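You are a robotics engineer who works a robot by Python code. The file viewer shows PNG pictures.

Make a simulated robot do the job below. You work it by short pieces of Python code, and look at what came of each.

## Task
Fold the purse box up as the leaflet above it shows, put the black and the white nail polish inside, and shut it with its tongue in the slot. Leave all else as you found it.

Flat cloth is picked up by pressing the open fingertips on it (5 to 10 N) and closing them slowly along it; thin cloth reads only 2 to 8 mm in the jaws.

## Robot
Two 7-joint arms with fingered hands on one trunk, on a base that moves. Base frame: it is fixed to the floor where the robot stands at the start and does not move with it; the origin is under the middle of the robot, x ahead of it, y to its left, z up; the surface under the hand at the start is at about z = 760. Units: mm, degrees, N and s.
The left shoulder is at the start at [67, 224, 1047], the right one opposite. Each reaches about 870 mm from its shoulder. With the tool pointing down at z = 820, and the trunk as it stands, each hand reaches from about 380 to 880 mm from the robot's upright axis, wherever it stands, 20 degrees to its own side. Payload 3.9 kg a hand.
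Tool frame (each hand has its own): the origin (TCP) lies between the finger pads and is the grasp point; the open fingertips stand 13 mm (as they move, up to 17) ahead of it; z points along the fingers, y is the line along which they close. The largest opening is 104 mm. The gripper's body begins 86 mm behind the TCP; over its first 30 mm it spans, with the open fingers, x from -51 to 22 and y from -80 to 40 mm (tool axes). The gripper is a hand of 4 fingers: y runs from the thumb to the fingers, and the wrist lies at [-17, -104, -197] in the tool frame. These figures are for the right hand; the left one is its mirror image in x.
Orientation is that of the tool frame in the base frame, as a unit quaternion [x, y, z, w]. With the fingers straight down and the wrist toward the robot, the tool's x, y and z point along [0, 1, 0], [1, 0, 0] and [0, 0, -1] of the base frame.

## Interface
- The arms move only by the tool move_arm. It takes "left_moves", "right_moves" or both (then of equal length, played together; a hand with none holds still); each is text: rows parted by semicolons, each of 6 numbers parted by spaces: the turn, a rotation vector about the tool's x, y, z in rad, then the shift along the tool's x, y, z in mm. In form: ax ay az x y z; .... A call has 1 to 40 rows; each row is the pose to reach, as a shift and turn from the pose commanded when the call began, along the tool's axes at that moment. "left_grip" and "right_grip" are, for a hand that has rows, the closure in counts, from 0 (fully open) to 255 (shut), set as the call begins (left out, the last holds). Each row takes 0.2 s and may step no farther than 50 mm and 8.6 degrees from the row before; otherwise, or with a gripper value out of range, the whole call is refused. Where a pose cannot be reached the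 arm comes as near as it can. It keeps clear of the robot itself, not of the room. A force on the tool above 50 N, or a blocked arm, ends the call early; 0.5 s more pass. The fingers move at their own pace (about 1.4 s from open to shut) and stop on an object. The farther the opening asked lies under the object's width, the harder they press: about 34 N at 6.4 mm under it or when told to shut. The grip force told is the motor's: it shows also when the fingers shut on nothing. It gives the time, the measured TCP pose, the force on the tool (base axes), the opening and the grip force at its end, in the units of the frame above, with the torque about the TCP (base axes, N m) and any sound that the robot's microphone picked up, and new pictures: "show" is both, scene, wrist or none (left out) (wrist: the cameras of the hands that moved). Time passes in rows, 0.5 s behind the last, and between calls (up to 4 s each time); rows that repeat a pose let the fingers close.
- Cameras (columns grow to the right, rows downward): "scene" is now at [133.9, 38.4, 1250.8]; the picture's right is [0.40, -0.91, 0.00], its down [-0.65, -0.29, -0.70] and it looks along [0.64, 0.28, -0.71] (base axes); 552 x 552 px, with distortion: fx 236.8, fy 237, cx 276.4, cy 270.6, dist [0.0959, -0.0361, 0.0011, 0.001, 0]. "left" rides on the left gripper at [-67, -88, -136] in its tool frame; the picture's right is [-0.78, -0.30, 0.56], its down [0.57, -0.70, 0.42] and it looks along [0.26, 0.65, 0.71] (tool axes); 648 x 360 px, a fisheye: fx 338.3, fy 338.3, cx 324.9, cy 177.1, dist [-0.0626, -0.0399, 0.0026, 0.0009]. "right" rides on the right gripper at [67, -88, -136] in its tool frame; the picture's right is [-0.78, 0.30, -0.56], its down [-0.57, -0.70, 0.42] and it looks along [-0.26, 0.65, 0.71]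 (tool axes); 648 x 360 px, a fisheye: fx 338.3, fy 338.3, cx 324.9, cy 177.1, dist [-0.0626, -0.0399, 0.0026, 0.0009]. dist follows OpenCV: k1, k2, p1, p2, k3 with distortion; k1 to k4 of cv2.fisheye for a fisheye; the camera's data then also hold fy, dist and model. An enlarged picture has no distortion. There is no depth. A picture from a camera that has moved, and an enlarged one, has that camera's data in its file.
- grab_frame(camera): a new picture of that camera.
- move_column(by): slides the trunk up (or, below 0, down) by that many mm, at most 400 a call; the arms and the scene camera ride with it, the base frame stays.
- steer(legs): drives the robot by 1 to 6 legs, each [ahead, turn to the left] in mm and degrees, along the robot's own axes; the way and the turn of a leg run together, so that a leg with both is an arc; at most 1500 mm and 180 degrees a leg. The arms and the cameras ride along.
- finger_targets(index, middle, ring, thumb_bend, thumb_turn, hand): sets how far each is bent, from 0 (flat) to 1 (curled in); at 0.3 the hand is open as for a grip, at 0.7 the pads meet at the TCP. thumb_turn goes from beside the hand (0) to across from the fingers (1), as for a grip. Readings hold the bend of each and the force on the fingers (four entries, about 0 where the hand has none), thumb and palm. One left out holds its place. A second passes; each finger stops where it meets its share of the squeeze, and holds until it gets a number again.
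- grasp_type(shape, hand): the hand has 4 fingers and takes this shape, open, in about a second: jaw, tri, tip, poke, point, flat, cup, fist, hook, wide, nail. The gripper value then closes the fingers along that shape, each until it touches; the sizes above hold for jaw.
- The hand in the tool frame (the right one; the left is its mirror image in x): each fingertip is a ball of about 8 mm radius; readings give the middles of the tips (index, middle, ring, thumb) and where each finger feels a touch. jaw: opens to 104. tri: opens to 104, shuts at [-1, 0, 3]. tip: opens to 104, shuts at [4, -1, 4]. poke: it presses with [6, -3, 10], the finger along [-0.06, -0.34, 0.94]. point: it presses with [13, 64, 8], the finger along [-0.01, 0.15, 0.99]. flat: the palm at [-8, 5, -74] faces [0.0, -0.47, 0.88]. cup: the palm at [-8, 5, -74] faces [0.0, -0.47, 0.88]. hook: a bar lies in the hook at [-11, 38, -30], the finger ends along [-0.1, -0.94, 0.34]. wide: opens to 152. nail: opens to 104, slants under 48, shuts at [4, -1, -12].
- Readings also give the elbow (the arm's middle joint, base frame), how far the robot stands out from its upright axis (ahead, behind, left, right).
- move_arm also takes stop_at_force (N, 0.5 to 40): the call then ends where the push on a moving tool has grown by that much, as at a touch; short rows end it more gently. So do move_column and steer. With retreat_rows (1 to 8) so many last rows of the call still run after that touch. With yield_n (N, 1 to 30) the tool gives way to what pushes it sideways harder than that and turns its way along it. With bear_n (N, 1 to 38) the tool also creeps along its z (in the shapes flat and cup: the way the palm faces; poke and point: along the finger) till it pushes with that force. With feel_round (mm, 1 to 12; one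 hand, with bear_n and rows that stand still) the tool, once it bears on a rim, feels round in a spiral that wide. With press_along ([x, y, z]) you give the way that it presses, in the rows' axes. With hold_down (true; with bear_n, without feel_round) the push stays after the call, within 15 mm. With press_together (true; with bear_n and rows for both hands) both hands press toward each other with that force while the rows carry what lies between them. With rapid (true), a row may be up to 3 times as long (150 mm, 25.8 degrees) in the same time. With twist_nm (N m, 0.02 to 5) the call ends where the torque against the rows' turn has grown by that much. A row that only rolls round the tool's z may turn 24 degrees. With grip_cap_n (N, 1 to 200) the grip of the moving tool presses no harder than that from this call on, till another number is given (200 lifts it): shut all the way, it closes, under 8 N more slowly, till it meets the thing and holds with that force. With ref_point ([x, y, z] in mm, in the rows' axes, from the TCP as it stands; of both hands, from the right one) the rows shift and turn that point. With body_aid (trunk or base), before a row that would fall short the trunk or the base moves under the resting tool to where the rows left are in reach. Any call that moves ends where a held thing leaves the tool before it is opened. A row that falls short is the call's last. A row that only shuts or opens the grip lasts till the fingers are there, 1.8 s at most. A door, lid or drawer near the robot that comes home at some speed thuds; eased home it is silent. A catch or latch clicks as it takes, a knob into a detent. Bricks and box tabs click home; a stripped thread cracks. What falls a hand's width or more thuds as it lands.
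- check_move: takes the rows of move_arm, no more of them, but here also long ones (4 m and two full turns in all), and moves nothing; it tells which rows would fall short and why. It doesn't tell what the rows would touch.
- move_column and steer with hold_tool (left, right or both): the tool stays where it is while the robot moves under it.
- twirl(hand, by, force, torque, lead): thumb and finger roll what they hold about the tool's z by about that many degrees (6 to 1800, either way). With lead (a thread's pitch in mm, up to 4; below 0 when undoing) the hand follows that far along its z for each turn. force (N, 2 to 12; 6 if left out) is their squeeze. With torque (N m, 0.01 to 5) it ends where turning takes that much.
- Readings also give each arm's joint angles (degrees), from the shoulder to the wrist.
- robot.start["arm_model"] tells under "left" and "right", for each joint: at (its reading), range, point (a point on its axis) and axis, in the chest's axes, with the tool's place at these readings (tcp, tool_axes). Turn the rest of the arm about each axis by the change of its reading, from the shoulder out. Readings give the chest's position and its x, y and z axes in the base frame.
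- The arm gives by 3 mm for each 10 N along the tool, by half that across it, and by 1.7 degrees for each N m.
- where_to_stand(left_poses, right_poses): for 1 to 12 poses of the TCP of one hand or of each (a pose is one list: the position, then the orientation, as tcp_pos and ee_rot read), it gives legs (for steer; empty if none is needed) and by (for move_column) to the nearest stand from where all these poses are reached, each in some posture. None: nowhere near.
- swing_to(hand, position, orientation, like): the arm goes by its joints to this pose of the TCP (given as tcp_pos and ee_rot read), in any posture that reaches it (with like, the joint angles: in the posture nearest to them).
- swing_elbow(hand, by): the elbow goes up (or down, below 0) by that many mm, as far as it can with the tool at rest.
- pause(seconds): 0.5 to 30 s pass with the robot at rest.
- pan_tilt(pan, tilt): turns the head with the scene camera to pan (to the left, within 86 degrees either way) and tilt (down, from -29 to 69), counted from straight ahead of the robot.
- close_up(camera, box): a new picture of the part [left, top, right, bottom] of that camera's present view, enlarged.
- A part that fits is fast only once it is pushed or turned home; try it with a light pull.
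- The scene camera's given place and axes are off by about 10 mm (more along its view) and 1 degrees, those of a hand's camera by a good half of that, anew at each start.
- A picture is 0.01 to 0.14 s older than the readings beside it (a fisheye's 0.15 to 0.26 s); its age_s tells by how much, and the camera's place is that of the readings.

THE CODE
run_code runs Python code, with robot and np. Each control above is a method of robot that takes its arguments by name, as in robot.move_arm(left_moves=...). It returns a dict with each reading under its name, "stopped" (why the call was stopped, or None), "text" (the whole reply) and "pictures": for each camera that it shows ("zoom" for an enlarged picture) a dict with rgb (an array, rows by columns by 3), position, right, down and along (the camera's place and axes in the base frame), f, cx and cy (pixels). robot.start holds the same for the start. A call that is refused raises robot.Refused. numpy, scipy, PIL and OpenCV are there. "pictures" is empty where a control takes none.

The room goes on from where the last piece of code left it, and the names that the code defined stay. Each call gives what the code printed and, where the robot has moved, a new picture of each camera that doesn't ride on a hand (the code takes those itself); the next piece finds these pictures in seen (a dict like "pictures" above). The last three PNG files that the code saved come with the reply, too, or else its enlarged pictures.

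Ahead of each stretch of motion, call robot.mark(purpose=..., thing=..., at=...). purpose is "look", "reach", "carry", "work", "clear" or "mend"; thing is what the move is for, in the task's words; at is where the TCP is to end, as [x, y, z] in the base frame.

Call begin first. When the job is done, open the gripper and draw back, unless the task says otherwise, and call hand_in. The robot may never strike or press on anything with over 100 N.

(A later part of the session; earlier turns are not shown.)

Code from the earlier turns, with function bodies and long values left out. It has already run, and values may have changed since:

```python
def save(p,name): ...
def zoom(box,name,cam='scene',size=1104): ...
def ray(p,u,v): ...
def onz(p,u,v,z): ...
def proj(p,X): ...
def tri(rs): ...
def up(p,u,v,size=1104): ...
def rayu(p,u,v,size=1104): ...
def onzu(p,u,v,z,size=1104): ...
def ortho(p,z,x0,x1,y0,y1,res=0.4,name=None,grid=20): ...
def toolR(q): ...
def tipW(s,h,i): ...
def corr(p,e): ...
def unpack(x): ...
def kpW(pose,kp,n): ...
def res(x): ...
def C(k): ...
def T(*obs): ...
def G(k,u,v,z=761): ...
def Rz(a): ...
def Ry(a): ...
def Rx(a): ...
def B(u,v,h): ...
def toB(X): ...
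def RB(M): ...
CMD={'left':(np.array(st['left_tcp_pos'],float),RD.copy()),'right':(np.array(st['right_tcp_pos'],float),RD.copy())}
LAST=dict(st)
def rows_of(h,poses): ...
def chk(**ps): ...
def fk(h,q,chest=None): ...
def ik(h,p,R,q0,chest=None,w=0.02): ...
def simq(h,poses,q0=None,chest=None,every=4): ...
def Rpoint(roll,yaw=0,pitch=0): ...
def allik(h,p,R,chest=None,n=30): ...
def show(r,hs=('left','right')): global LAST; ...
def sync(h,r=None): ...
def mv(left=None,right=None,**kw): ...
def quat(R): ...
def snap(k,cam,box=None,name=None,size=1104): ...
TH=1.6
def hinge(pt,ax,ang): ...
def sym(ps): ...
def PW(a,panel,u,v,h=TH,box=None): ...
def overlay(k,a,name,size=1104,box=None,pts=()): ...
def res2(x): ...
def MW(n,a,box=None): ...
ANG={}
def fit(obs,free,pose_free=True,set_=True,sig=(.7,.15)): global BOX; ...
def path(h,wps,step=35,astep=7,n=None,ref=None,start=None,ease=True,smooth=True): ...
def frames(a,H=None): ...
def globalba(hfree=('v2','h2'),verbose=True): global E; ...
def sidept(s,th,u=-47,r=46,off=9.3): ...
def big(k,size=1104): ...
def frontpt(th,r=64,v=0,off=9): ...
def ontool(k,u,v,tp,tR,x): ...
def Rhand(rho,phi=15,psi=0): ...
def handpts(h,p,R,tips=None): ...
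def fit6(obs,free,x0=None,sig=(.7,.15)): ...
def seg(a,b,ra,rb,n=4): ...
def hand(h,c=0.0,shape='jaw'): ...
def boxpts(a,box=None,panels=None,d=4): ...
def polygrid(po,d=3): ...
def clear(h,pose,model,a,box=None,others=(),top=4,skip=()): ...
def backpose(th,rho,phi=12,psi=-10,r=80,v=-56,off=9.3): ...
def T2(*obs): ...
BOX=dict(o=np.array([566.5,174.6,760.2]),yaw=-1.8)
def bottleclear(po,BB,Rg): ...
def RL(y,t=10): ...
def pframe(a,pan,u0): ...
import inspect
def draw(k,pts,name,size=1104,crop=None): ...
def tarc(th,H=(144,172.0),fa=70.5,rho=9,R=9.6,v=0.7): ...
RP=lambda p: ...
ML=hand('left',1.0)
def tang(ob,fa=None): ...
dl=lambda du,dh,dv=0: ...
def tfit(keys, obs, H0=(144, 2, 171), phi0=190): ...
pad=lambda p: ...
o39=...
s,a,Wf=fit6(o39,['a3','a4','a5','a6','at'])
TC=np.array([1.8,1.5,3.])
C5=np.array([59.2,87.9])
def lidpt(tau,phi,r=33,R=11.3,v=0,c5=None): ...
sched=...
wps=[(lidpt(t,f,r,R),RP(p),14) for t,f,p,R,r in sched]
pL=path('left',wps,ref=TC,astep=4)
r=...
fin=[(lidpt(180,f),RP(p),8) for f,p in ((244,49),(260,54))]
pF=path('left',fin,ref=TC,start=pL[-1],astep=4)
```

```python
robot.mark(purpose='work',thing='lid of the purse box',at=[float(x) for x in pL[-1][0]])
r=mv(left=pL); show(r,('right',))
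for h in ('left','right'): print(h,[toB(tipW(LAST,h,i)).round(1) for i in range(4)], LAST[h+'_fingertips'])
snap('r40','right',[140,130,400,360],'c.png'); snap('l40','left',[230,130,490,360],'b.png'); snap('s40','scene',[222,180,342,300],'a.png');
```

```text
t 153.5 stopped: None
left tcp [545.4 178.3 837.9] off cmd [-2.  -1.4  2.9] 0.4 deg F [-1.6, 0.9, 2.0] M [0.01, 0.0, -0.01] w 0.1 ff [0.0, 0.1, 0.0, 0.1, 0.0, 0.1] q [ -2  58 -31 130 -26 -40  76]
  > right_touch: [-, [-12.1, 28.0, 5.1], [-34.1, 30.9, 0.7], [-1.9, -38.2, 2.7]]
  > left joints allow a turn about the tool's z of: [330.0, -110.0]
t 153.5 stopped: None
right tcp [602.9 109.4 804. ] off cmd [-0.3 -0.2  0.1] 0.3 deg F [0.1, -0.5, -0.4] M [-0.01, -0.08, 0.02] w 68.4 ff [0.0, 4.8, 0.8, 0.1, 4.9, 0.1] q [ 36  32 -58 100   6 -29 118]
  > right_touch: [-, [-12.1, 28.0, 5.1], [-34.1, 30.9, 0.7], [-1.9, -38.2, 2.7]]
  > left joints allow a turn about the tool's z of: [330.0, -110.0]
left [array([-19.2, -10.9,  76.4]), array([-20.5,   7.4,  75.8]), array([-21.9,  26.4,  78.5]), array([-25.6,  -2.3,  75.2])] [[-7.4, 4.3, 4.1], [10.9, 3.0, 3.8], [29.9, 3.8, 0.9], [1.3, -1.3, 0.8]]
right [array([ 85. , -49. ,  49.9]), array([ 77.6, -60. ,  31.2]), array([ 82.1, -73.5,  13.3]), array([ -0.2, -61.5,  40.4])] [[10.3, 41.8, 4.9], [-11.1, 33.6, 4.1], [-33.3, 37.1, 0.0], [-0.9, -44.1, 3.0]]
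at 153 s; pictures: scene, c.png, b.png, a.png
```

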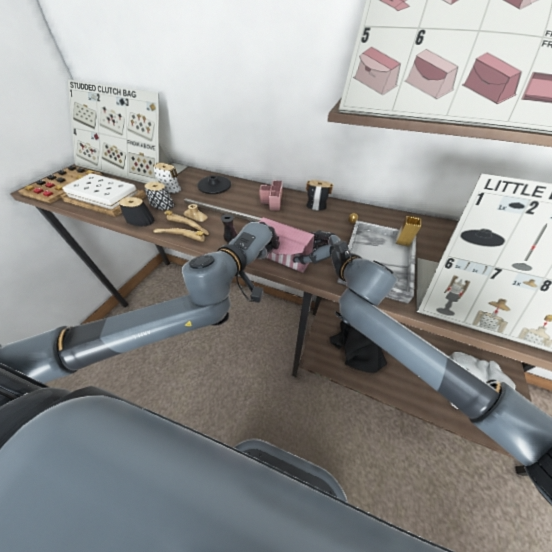

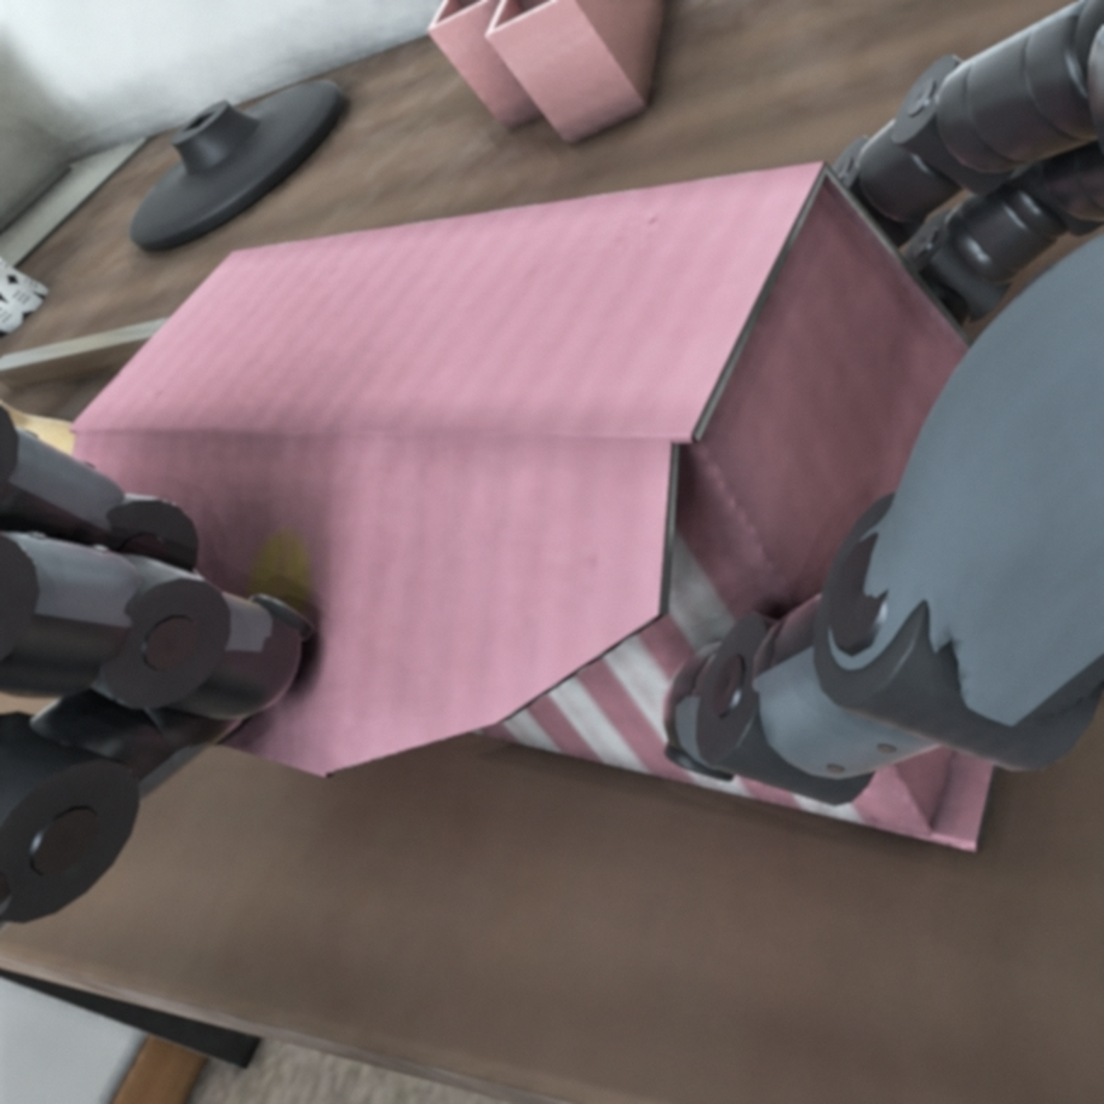

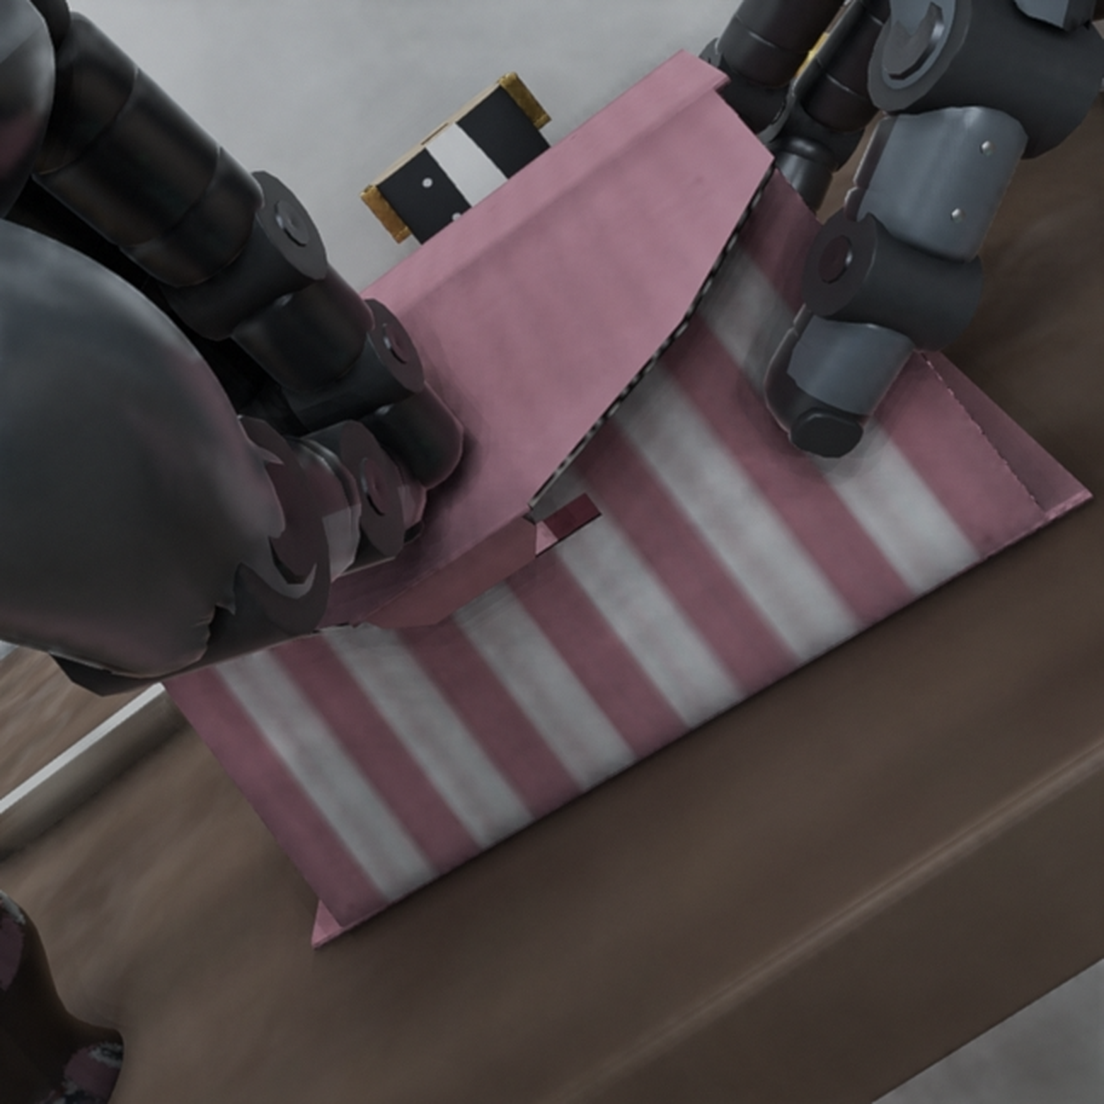

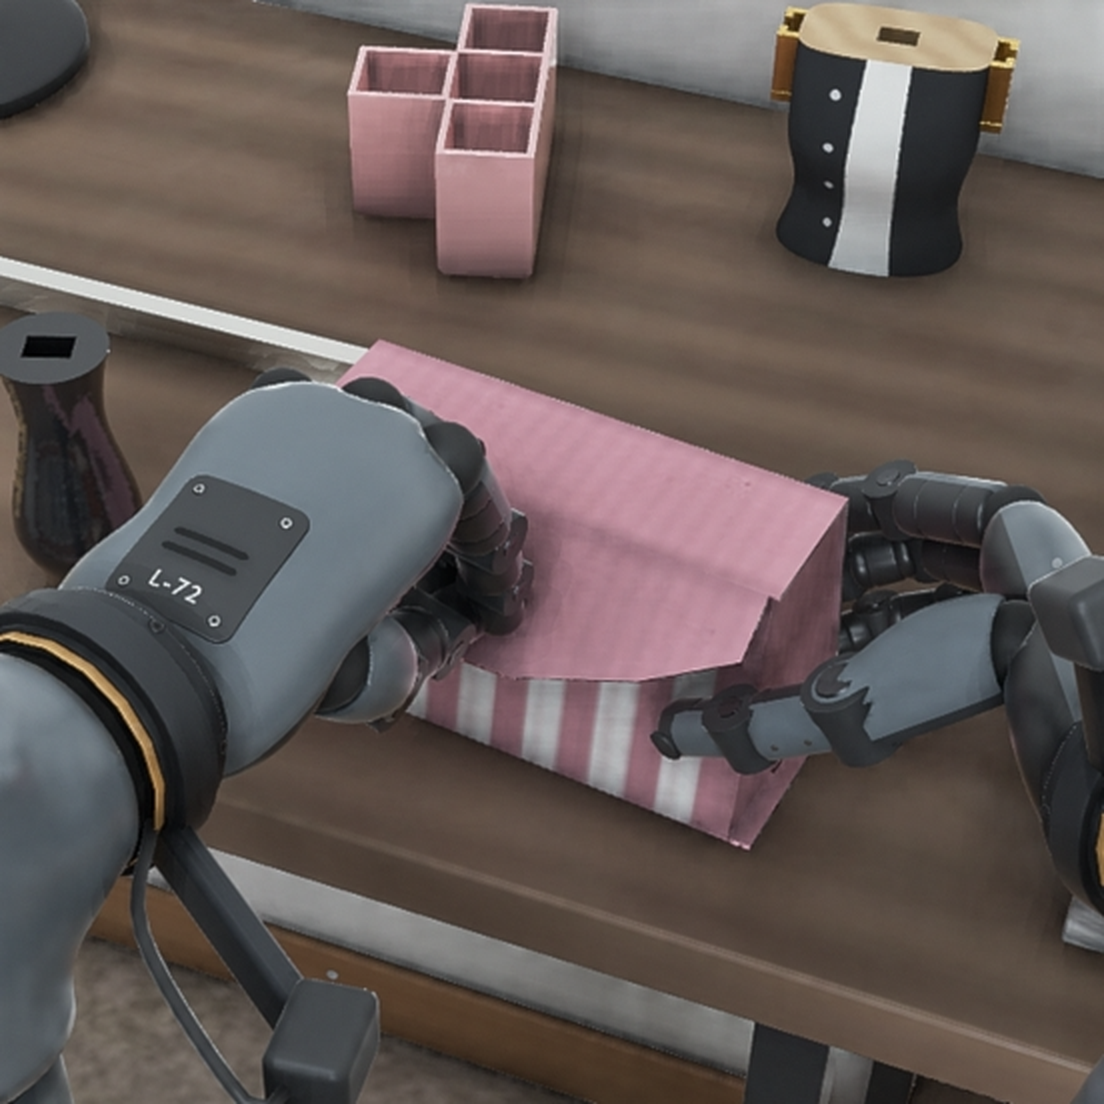

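```python
snap('l40z','left',[305,215,385,295],'b.png')
o40={'s40':{'FF_R':(750,848),'C5_L_o':(379,340),'C5_R_o':(847,499),'T5_R_o':(781,599),'F6c_R_o':(741,662),'F6m_R_o':(640,681)},
 'r40':{'FF_R':(977,847),'C5_L_o':(232,252),'C5_R_o':(823,162),'T5_R_o':(691,440),'T5_L_o':(72,428),'F6c_R_o':(660,614),'F6m_R_o':(497,723)},
 'l40':{'FF_L':(314,942),'FF_R':(1090,492),'C5_R_o':(684,50),'T5_R_o':(729,76),'F6c_R_o':(773,157),'F6m_R_o':(686,313),'TGb_R_o':(525,515),'tsf_R_o':(585,492),'tsb_R_o':(602,513),'TGt_R_o':(510,575),'TGt_L_o':(436,624)}}
ANG.update(a5=77,a6=42)
s,a,Wf=fit6(o40,['a3','a4','a5','a6','at'])
for n in ('FF_L','FF_R','C5_R','T5_R','T5_L','TGb_L','TGb_R','TGt_L','TGt_R','TGt_R_o','tsf_R_o','tsb_R_o','tsf_L_o','H2f_R_o'): print(n,Wf(n).round(1),toB(Wf(n)).round(1))
```

```text
pos [569.5 176.7 759.9] yaw,pitch,roll [-9.2 -0.5  0.1] {'a3': 105.9, 'a4': 100.0, 'a5': 80.1, 'a6': 32.7, 'at': 89.7} cost 80.1/71
FF_L [584.1 258.6 761.8] [-1.7 82.5  0.6]
FF_R [557.5  94.3 761.3] [  2.1 -83.9   0.1]
C5_R [617.9  89.8 848.3] [ 62.2 -77.3  87.1]
T5_R [570.9  97.3 846.8] [ 14.7 -78.6  85.6]
T5_L [595.9 251.2 847.2] [11.2 77.3 86. ]
TGb_L [548.  195.4 821.6] [-25.7  13.8  60.4]
TGb_R [543.2 165.4 821.6] [-25.  -16.7  60.4]
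TGt_L [554.7 188.9 812. ] [-18.    8.6  50.8]
TGt_R [551.5 169.5 812. ] [-17.5 -11.1  50.8]
TGt_R_o [550.2 169.7 811.1] [-18.9 -11.1  49.9]
tsf_R_o [578.  158.4 802.9] [ 10.5 -17.1  41.7]
tsb_R_o [576.7 158.7 798.1] [  9.2 -17.1  36.9]
tsf_L_o [583.3 191.1 803. ] [ 9.8 15.9 41.8]
H2f_R_o [580.1  99.5 844.3] [ 23.3 -74.7  83.1]
at 153 s; pictures: b.png
```

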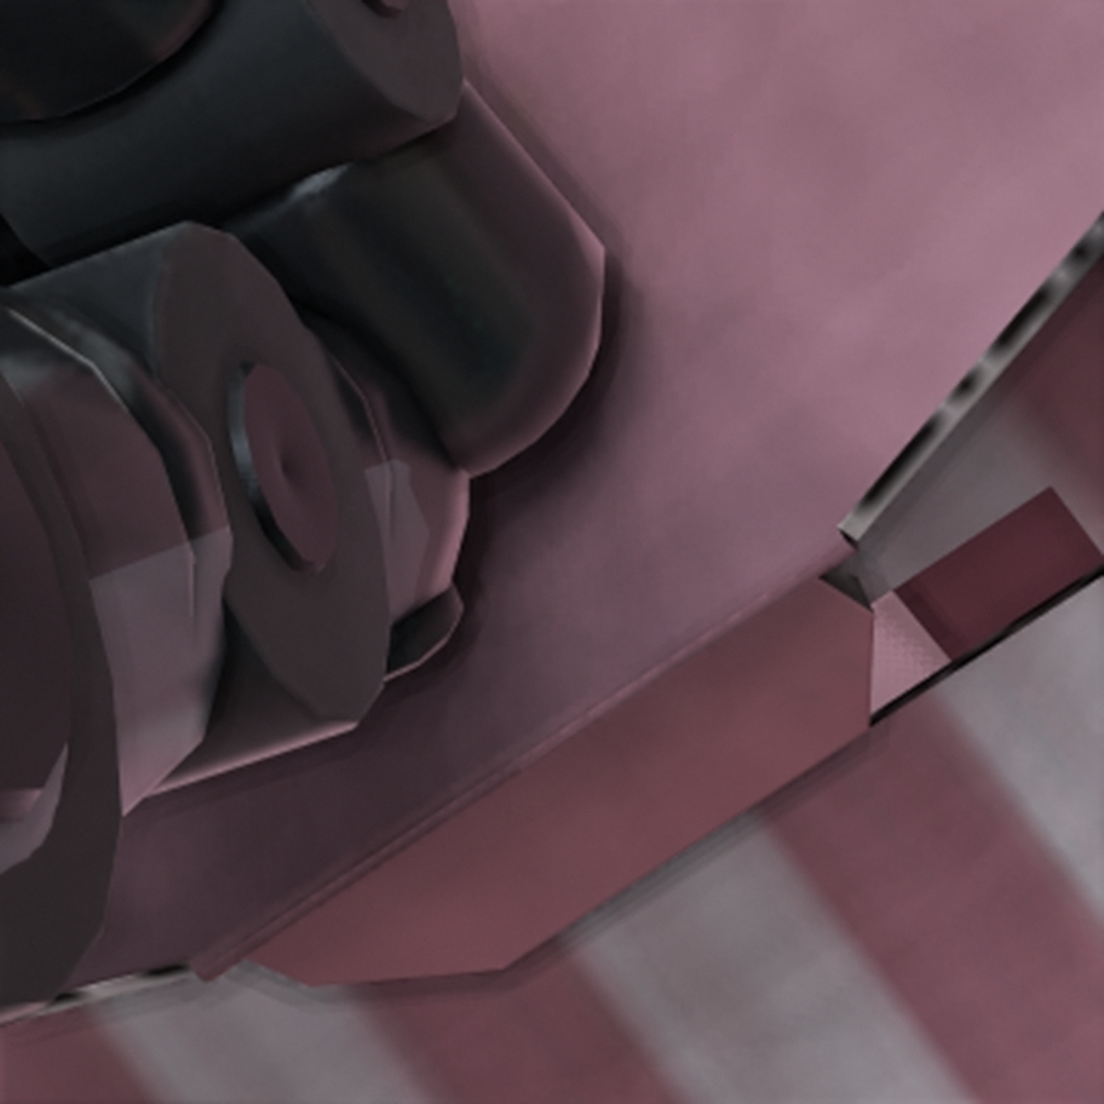

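```python
o40['l40'].pop('TGt_R_o'); o40['l40'].pop('TGt_L_o'); o40['l40'].pop('TGb_R_o')
o40['l40z']={'TGt_R_o':(870,727),'TGt_L_o':(503,970),'tsf_R_o':(1053,487),'TGb_R_o':(820,577)}
s,a,Wf=fit6(o40,['a3','a4','a5','a6','at'])
for n in ('FF_L','FF_R','C5_R','T5_R','T5_L','TGb_L','TGb_R','TGt_L','TGt_R','TGt_R_o','tsf_R_o','tsb_R_o','tsf_L_o','H2f_R_o'): print(n,Wf(n).round(1),toB(Wf(n)).round(1))
def predict(a):
    for a6 in np.arange(a['a6'],90,.25):
        aa=dict(a,a6=a6); F=frames(aa); Fi=np.linalg.inv(F['front'])
        tips=[(Fi@F['tongue']@np.array([274.4,0,hh,1.]))[:3] for hh in (0,TH)]
        if max(t[2] for t in tips)>0: 
            print('a6 at wall %.1f, flap %.1f; tip along wall (outer,inner) %.1f %.1f; slot 38.1..43.0'%(a6,aa['a4']+aa['a5']+a6,-tips[0][0],-tips[1][0])); return
predict(a)
for k in ('l40','l40z','r40'):
    pass
draw('l40',[(Wf(n),0) for n in ('FF_L','FF_R','C5_R_o','T5_R_o','F6c_R_o','F6m_R_o','TGb_R_o','TGb_L_o','tsf_R_o','tsb_R_o','TGt_R_o','TGt_L_o')],'a.png')
draw('r40',[(Wf(n),0) for n in ('FF_L','FF_R','C5_R_o','C5_L_o','T5_R_o','T5_L_o','F6c_R_o','F6m_R_o','TGb_R_o','H2f_R_o','SF_R_o')],'b.png')
```

```text
pos [567.7 176.3 761.8] yaw,pitch,roll [-9.1  1.  -0.1] {'a3': 102.1, 'a4': 101.2, 'a5': 80.4, 'a6': 34.0, 'at': 98.1} cost 63.2/79
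FF_L [582.2 258.2 763.3] [-3.6 81.7  2.1]
FF_R [555.9  93.9 763.6] [  0.5 -84.6   2.4]
C5_R [616.7  89.8 848.6] [ 61.1 -77.5  87.4]
T5_R [569.8  97.1 847.1] [ 13.6 -78.9  85.9]
T5_L [594.4 251.1 846.9] [ 9.7 76.9 85.7]
TGb_L [547.2 195.1 820.7] [-26.4  13.3  59.5]
TGb_R [542.4 165.  820.7] [-25.7 -17.2  59.5]
TGt_L [555.5 188.3 812.5] [-17.    8.1  51.3]
TGt_R [552.4 168.8 812.6] [-16.6 -11.6  51.4]
TGt_R_o [551.2 169.  811.5] [-17.7 -11.6  50.3]
tsf_R_o [574.5 158.5 805.2] [  7.1 -17.7  44. ]
tsb_R_o [573.4 158.7 800.5] [  6.  -17.7  39.3]
tsf_L_o [579.7 191.1 805.2] [ 6.3 15.3 44. ]
H2f_R_o [575.1 100.  847.3] [ 18.3 -75.2  86.1]
a6 at wall 66.0, flap 247.6; tip along wall (outer,inner) 38.9 40.5; slot 38.1..43.0
at 153 s; pictures: a.png, b.png
```

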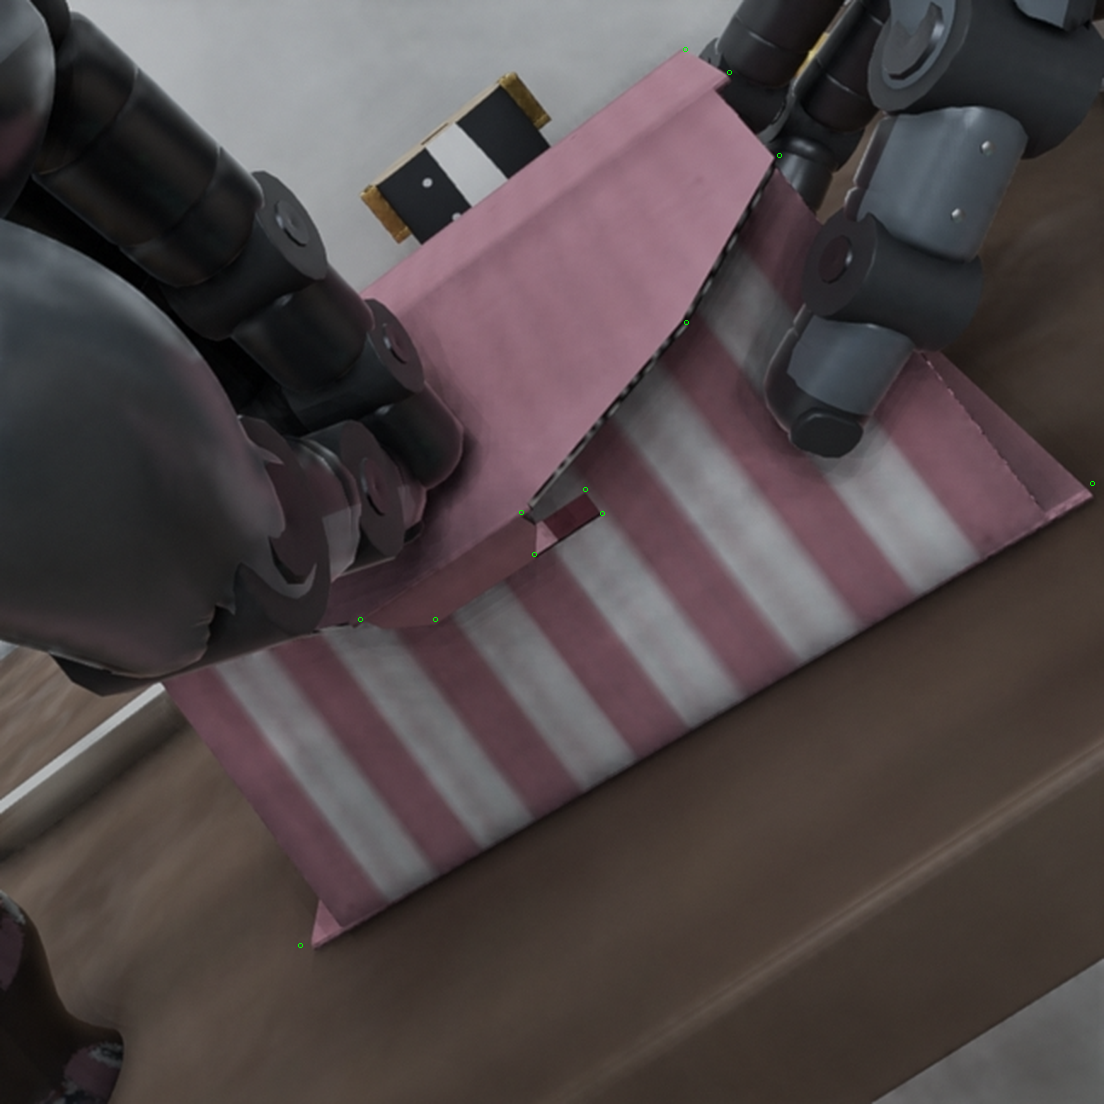

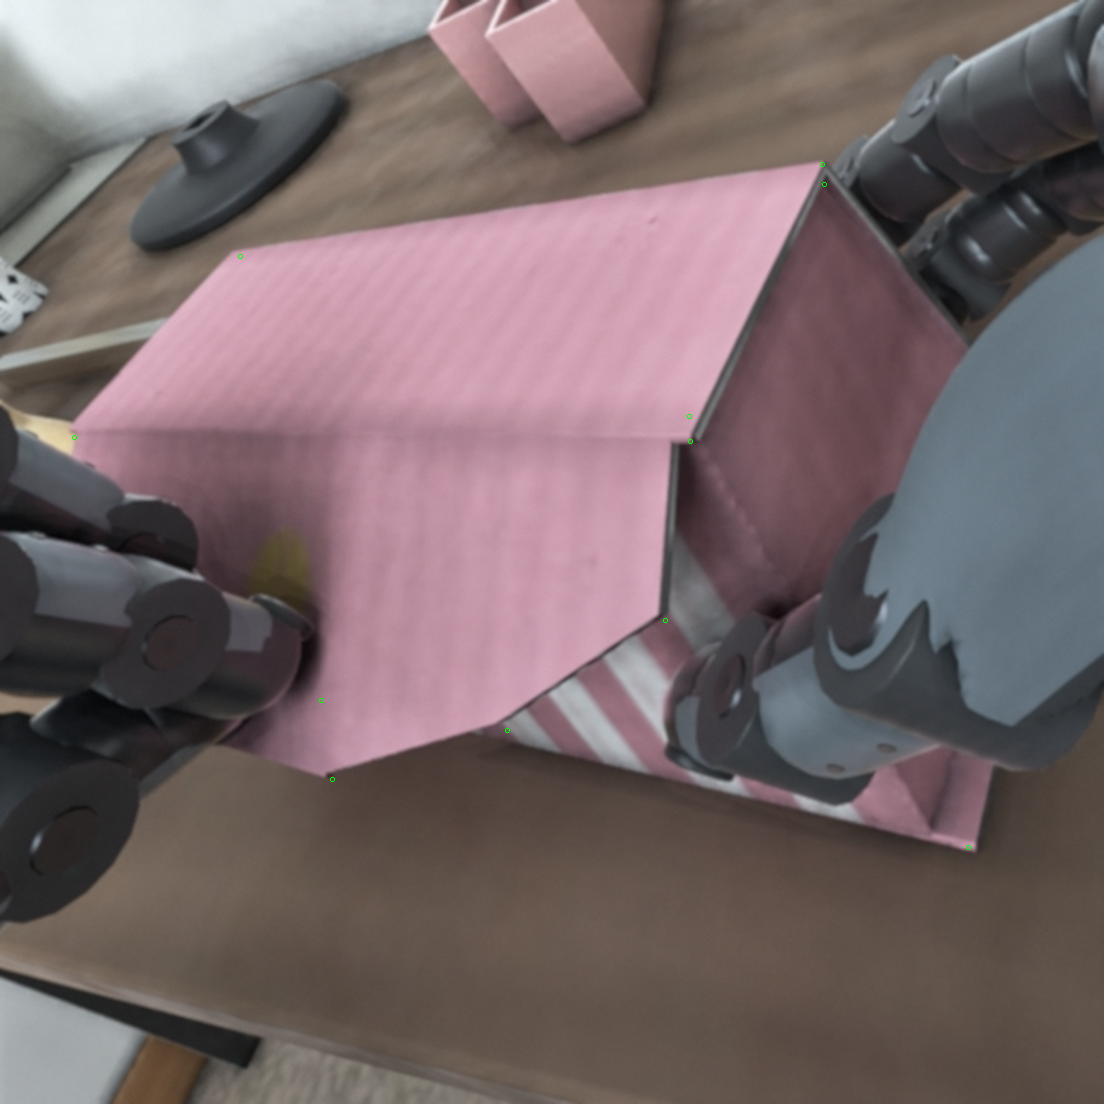

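```python
sync('left')
TF=np.array([1.75,3.65,3.95]); C6=np.array([11.5,86.7])
def flappt(phi,r=33,R=10,v=-1.7):
    f=np.radians(phi); q=C6+r*np.array([np.cos(f),np.sin(f)])+R*np.array([np.sin(f),-np.cos(f)]); return B(q[0],v,q[1])
print(toB(CMD['left'][0]+CMD['left'][1]@TF))
pL=path('left',[(flappt(229,32.3),RP(45)),(flappt(242,33),RP(49))],ref=TF,step=5,astep=3); print(len(pL))
c=chk(left=pL)
if 'short' not in c['text']:
    robot.mark(purpose='work',thing='flap of the purse box',at=[float(x) for x in pL[-1][0]])
    r=mv(left=pL); show(r,('right',))
    for h in ('left','right'): print(h,[toB(tipW(LAST,h,i)).round(1) for i in range(4)], LAST[h+'_fingertips'])
    snap('r41','right',[140,130,400,360],'c.png'); snap('l41','left',[230,130,490,360],'b.png'); snap('l41z','left',[305,205,385,285],'a.png')
```

```text
[-19.8  -1.8  76.1]
6
every row is in reach
left fingertips at the last pose, as now bent (base frame): [[558.0, 171.0, 823.0], [561.0, 188.0, 822.0], [562.0, 208.0, 825.0], [554.0, 181.0, 821.0]]
t 155.0 stopped: None
left tcp [552.7 178.2 823.5] off cmd [0.4 1.1 0.2] 0.5 deg F [-2.0, 0.3, 2.2] M [-0.03, -0.01, -0.05] w 0.1 ff [0.0, 0.0, 0.1, 0.0, 0.0, 0.0] q [ -8  47 -27 122 -46 -28  84]
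  > right_touch: [-, [-12.1, 28.9, 4.5], [-34.1, 31.5, 0.3], [-1.3, -37.2, 3.9]]
  > left joints allow a turn about the tool's z of: [330.0, -90.0]
t 155.0 stopped: None
right tcp [603.2 109.2 804.3] off cmd [ 0.  -0.4  0.4] 0.2 deg F [1.3, -0.2, 0.5] M [-0.02, -0.17, -0.04] w 69.6 ff [0.1, 5.8, 0.9, 0.0, 5.3, 0.1] q [ 36  32 -58 100   5 -29 118]
  > right_touch: [-, [-12.1, 28.9, 4.5], [-34.1, 31.5, 0.3], [-1.3, -37.2, 3.9]]
  > left joints allow a turn about the tool's z of: [330.0, -90.0]
left [array([-12.1,  -9.7,  62.8]), array([-12.6,   9. ,  62.6]), array([-14.7,  27.6,  64.5]), array([-18.2,  -1. ,  60.8])] [[-7.4, 4.3, 4.1], [11.3, 3.8, 3.8], [29.9, 3.8, 0.9], [1.3, -1.3, 0.8]]
right [array([ 85.4, -49.3,  50.2]), array([ 77.9, -58.3,  31.7]), array([ 82.4, -73.7,  13.6]), array([  1.4, -59.9,  42.1])] [[10.3, 41.8, 4.9], [-10.0, 33.7, 5.7], [-33.3, 37.1, 0.0], [1.0, -42.7, 3.7]]
at 155 s; pictures: scene, c.png, b.png, a.png
```

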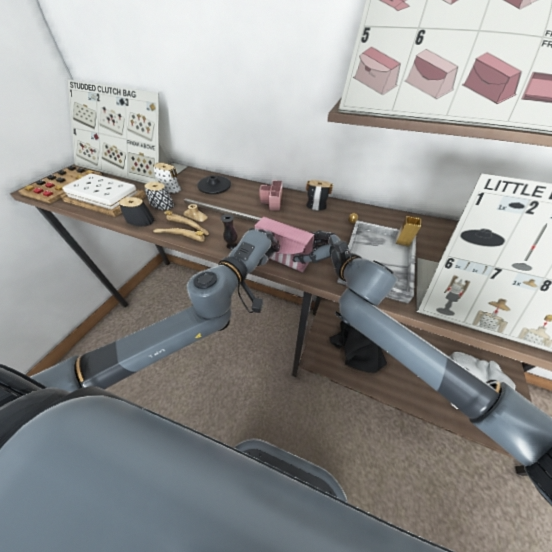

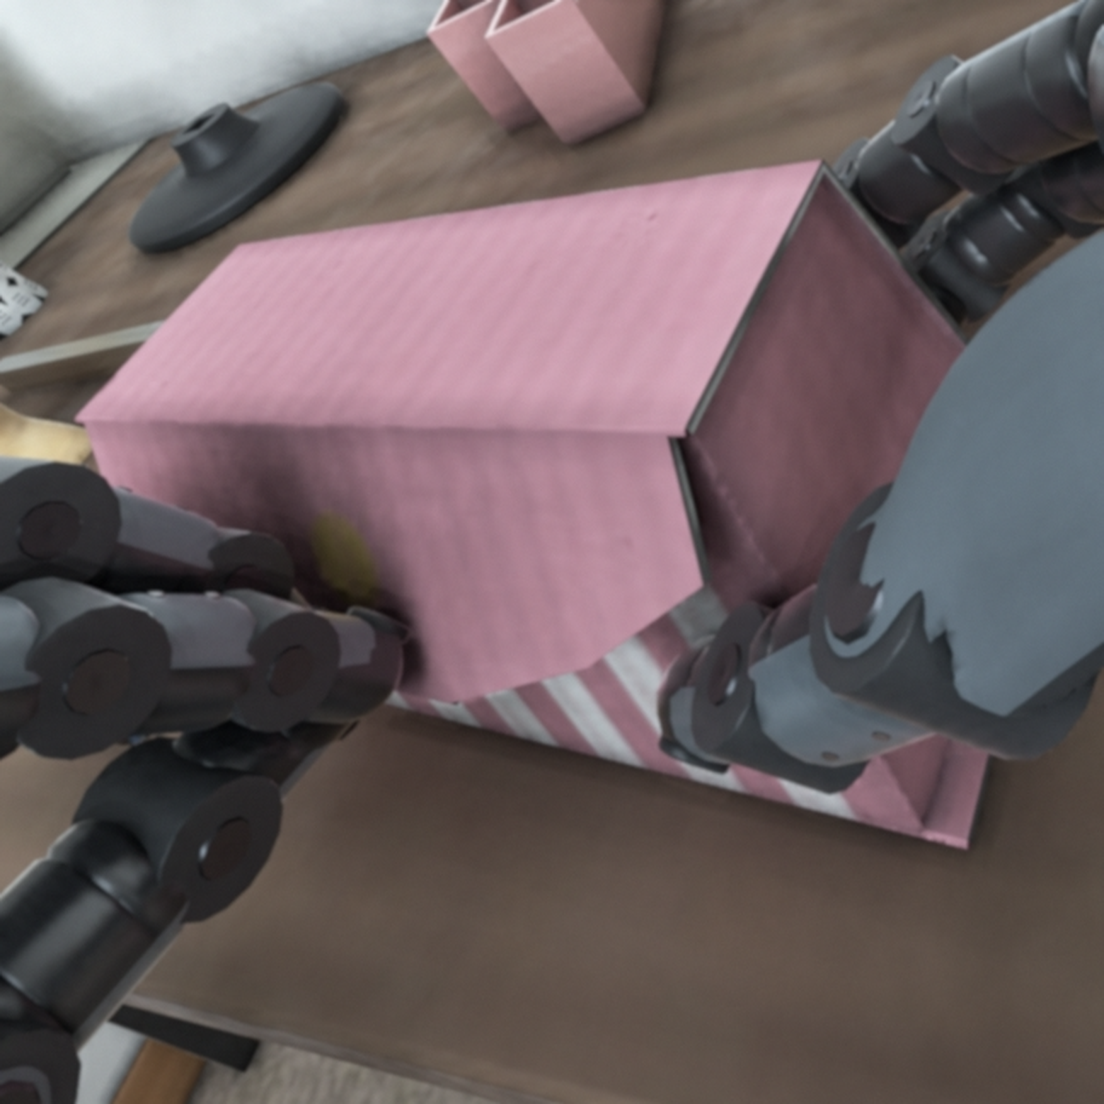

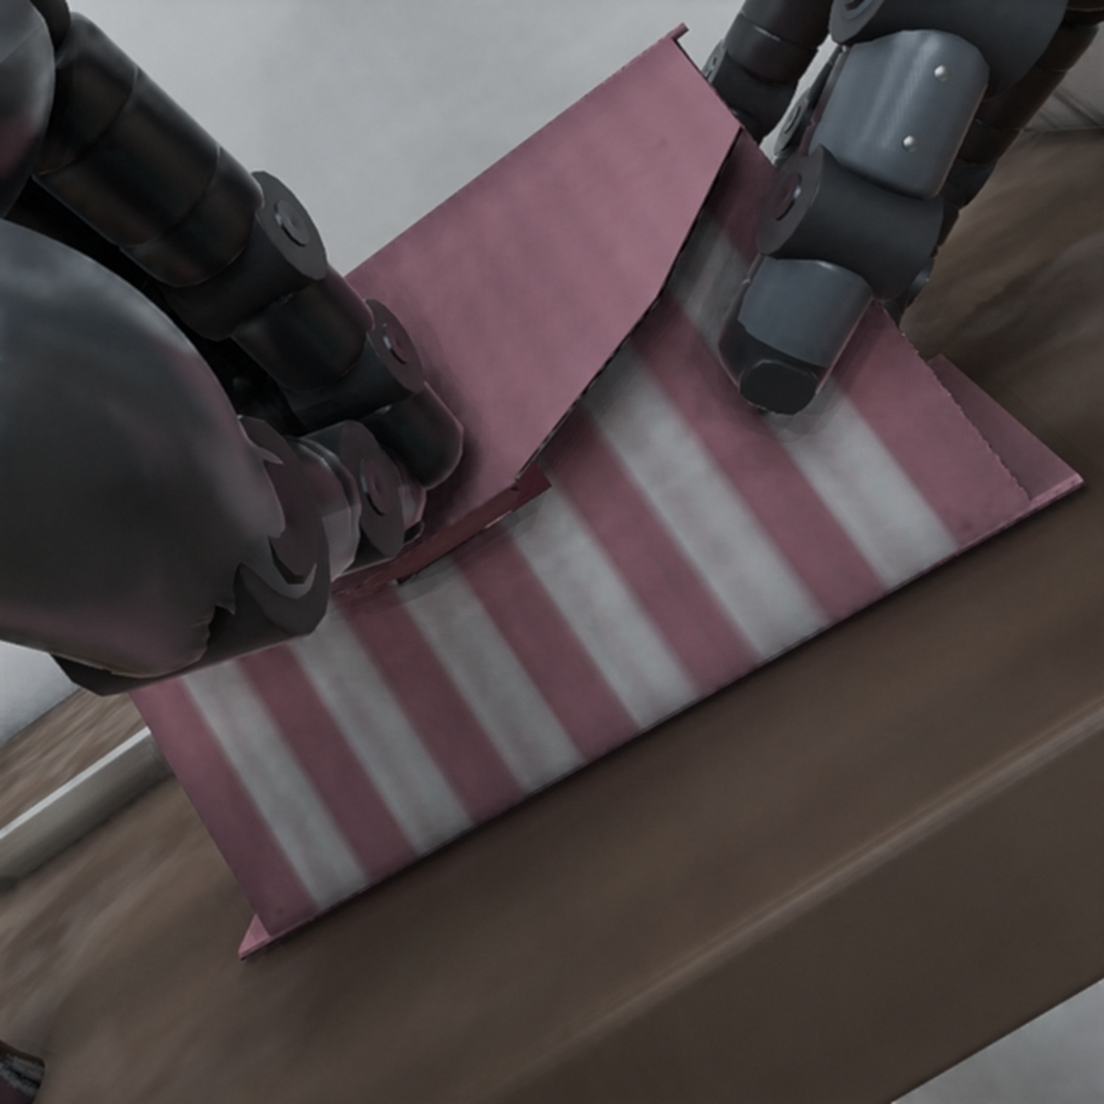

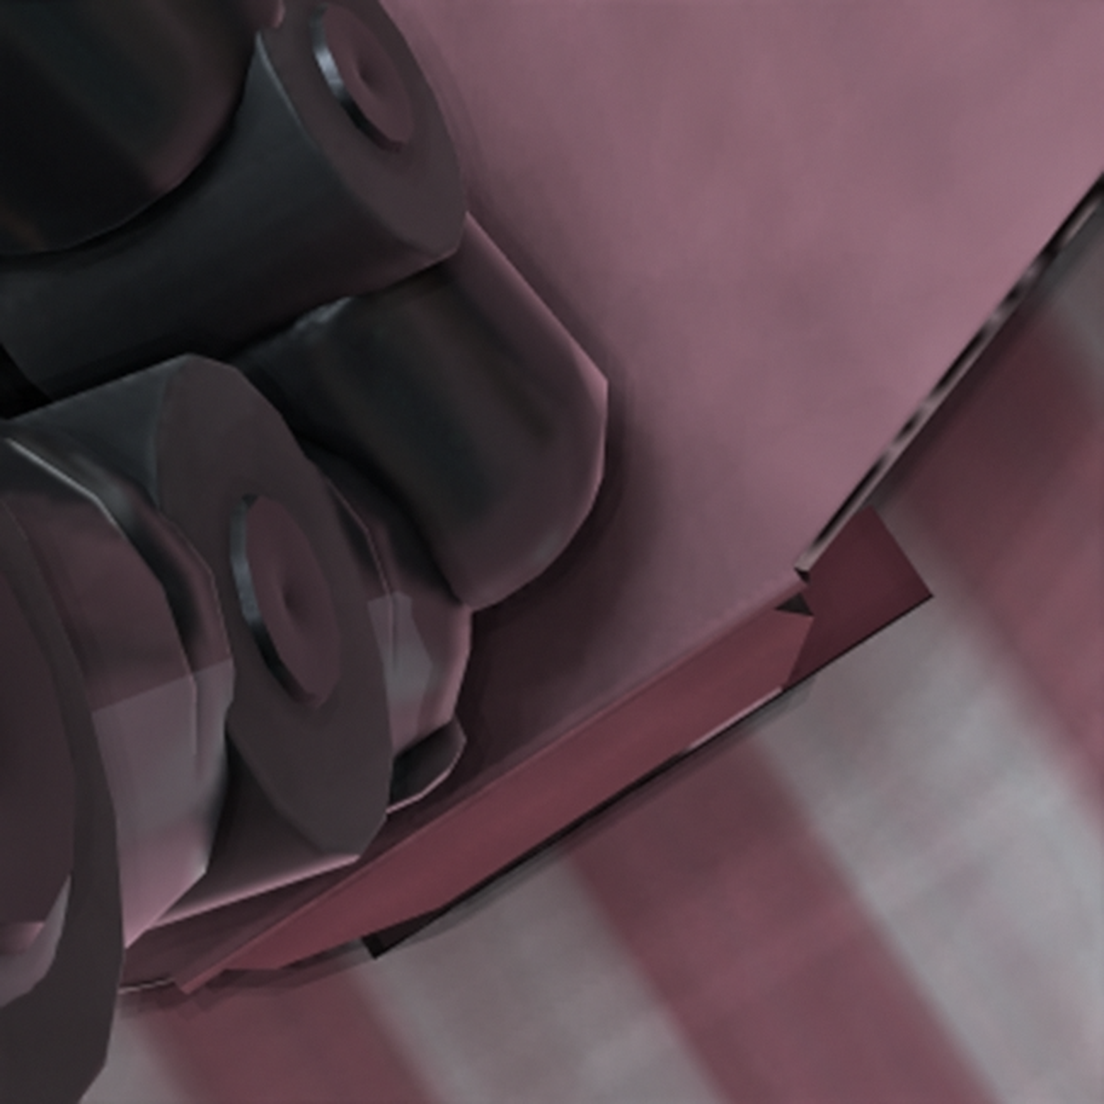

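```python
o41={'r41':{'FF_R':(968,845),'C5_L_o':(238,246),'C5_R_o':(822,160),'T5_R_o':(686,434),'T5_L_o':(77,417),'F6c_R_o':(703,585),'F6m_R_o':(587,667),'TGb_R_o':(455,703)},
 'l41':{'FF_L':(240,954),'FF_R':(1080,478),'T5_R_o':(683,24),'F6c_R_o':(739,127),'F6m_R_o':(659,295)},
 'l41z':{'TGt_R_o':(781,688),'TGt_L_o':(440,910),'tsb_R_o':(932,596),'tsb_L_o':(377,957),'TGb_R_o':(776,607)}}
ANG.update(a6=58,at=95)
s,a,Wf=fit6(o41,['a3','a4','a5','a6','at'])
for n in ('FF_L','FF_R','C5_R','T5_R','T5_L','TGb_L','TGb_R','TGt_L_o','TGt_R_o','tsf_R_o','tsb_R_o','tsb_L_o','H2f_R_o'): print(n,Wf(n).round(1),toB(Wf(n)).round(1))
predict(a)
print('cam',toB(C('l41z')['position']))
# direct: slot corners and tongue corners from the one zoom, using the known widths
p=C('l41z')
def span(A,Bq,w,ax):
    (o,d1),(o,d2)=[rayu(p,*x)[:2] for x in (A,Bq)]
    M=np.stack([d1,-d2],1); t=np.linalg.lstsq(M,w*ax,rcond=None)[0]; return toB(o+t[0]*d1),toB(o+t[1]*d2)
ax=(Wf('FF_L')-Wf('FF_R')); ax/=np.linalg.norm(ax)
print('slot',span((377,957),(932,596),32.9,ax)); print('tip',span((440,910),(781,688),19.7,ax)); print('base',span((213,972),(776,607),30.5,ax))
```

```text
pos [569.7 178.  762.3] yaw,pitch,roll [-10.2   0.5  -0.1] {'a3': 104.7, 'a4': 101.1, 'a5': 79.1, 'a6': 62.4, 'at': 92.2} cost 50.4/59
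FF_L [585.9 259.7 763.8] [-0.2 83.8  2.6]
FF_R [556.3  95.9 764. ] [  0.5 -82.6   2.8]
C5_R [616.4  90.6 849.6] [ 60.6 -76.8  88.4]
T5_R [569.6  98.9 848.9] [ 13.  -77.2  87.7]
T5_L [597.3 252.3 848.7] [12.4 78.7 87.5]
TGb_L [565.6 194.3 808.1] [-8.2 15.8 46.9]
TGb_R [560.2 164.3 808.1] [ -8.1 -14.6  46.9]
TGt_L_o [575.3 187.  802.4] [ 2.6 10.5 41.2]
TGt_R_o [571.8 167.7 802.4] [ 2.7 -9.2 41.2]
tsf_R_o [577.7 159.8 805.4] [  9.9 -15.8  44.2]
tsb_R_o [576.5 160.1 800.6] [  8.7 -15.8  39.4]
tsb_L_o [582.3 192.5 800.6] [ 8.5 17.1 39.4]
H2f_R_o [578.5 101.  847.1] [ 21.5 -73.5  85.9]
a6 at wall 69.9, flap 250.1; tip along wall (outer,inner) 39.0 40.6; slot 38.1..43.0
cam [-175.5  -65.8   88.2]
slot (array([ 7.9, 18. , 40.8]), array([  8. , -14.9,  40.8]))
tip (array([ 2.1, 11.4, 42.6]), array([ 2.2, -8.3, 42.5]))
base (array([-10.9,  16.1,  49. ]), array([-10.8, -14.4,  48.8]))
at 155 s; pictures: none, as the robot has not moved
```

```python
sync('left')
x0=toB(CMD['left'][0]+CMD['left'][1]@TF); print(x0)
pL=path('left',[(B(x0[0]+5,x0[1],x0[2]-2.2),RP(51)),(B(x0[0]+11,x0[1],x0[2]-4.2),RP(53)),(B(x0[0]+16,x0[1],x0[2]-5.3),RP(54))],ref=TF,step=3,astep=3); print(len(pL))
c=chk(left=pL)
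if 'short' not in c['text']:
    robot.mark(purpose='work',thing='tongue into the slot',at=[float(x) for x in pL[-1][0]])
    r=mv(left=pL,stop_at_force=4.5); print(r['text'][-600:]); show(r,('right',))
    for h in ('left','right'): print(h,[toB(tipW(LAST,h,i)).round(1) for i in range(4)], LAST[h+'_fingertips'])
    snap('r42','right',[140,130,400,360],'c.png'); snap('l42','left',[230,130,490,360],'b.png'); snap('l42z','left',[305,205,385,285],'a.png')
```

```text
[-12.6  -0.6  62.4]
8
every row is in reach
left fingertips at the last pose, as now bent (base frame): [[574.0, 168.0, 818.0], [577.0, 185.0, 818.0], [577.0, 205.0, 820.0], [570.0, 178.0, 815.0]]
t 157.4 stopped: stopped in row 8 (left hand): the force on the tool changed by as much as was asked; the commanded pose now lies on the row's line, as far along as the tool got
left tcp [567.6 176.6 817.8] off cmd [-0.9  1.3  0.1] 0.4 deg F [-2.7, -0.2, 1.2] M [0.02, 0.0, -0.01] w 0.1 ff [0.0, 0.0, 0.0, 0.0, 0.0, 0.0] q [-10  34 -21 115 -63 -17  90]
  > right_touch: [-, [-11.6, 29.1, 4.3], [-32.7, 31.3, 1.0], [-0.8, -36.3, 3.6]]
  > left joints allow a turn about the tool's z of: [320.0, -70.0]
  > heard: click
  > stopped in row 8 (left hand): the force on the tool changed by as much as was asked; the commanded pose now lies on the row's line, as far along as the tool got
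t_joint angles: [35.4, 31.4, -57.5, 99.7, 4.9, -29.8, 117.8]
right_elbow: [260.7, -330.8, 852.7]
left joints allow a turn about the tool's z of: [320.0, -70.0]
trunk travel left (down, up): [-504.0, 436.0]
robot x, y, heading: [1.3, 5.5, 0.1]
stands out: [667.0, 235.0, 452.0, 405.0]
chest position: [-0.4, 0.5, 1050.8]
chest axes: [[1.0, -0.0001, 0.0], [0.0001, 1.0, -0.0002], [0.0, 0.0002, 1.0]]
head pan, tilt: [19.9, 48.0]
heard: click
stopped in row 8 (left hand): the force on the tool changed by as much as was asked; the commanded pose now lies on the row's line, as far along as the tool got
t 157.4 stopped: stopped in row 8 (left hand): the force on the tool changed by as much as was asked; the commanded pose now lies on the row's line, as far along as the tool got
right tcp [603.2 109.5 804.8] off cmd [ 0.  -0.1  0.9] 0.7 deg F [2.6, 0.2, 0.4] M [0.0, -0.01, -0.11] w 67.6 ff [0.1, 6.5, 1.0, 0.0, 5.8, 0.0] q [ 35  31 -58 100   5 -30 118]
  > right_touch: [-, [-11.6, 29.1, 4.3], [-32.7, 31.3, 1.0], [-0.8, -36.3, 3.6]]
  > left joints allow a turn about the tool's z of: [320.0, -70.0]
  > heard: click
  > stopped in row 8 (left hand): the force on the tool changed by as much as was asked; the commanded pose now lies on the row's line, as far along as the tool got
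left [array([ 1.6, -8.5, 56.3]), array([ 2.3, 10.1, 57.5]), array([-0.1, 28.7, 59.3]), array([-3.1,  0.1, 55.1])] [[-7.3, 2.5, 3.9], [11.3, 3.8, 3.8], [29.9, 3.8, 0.9], [1.3, -1.3, 0.8]]
right [array([ 85.4, -49.4,  50.7]), array([ 78.1, -60.8,  32.7]), array([ 82.2, -73.9,  14.2]), array([  0.9, -60.3,  42.2])] [[10.3, 41.8, 4.9], [-10.7, 33.8, 3.3], [-33.3, 37.1, 0.0], [0.2, -43.2, 2.9]]
at 157 s; pictures: scene, c.png, b.png, a.png
```

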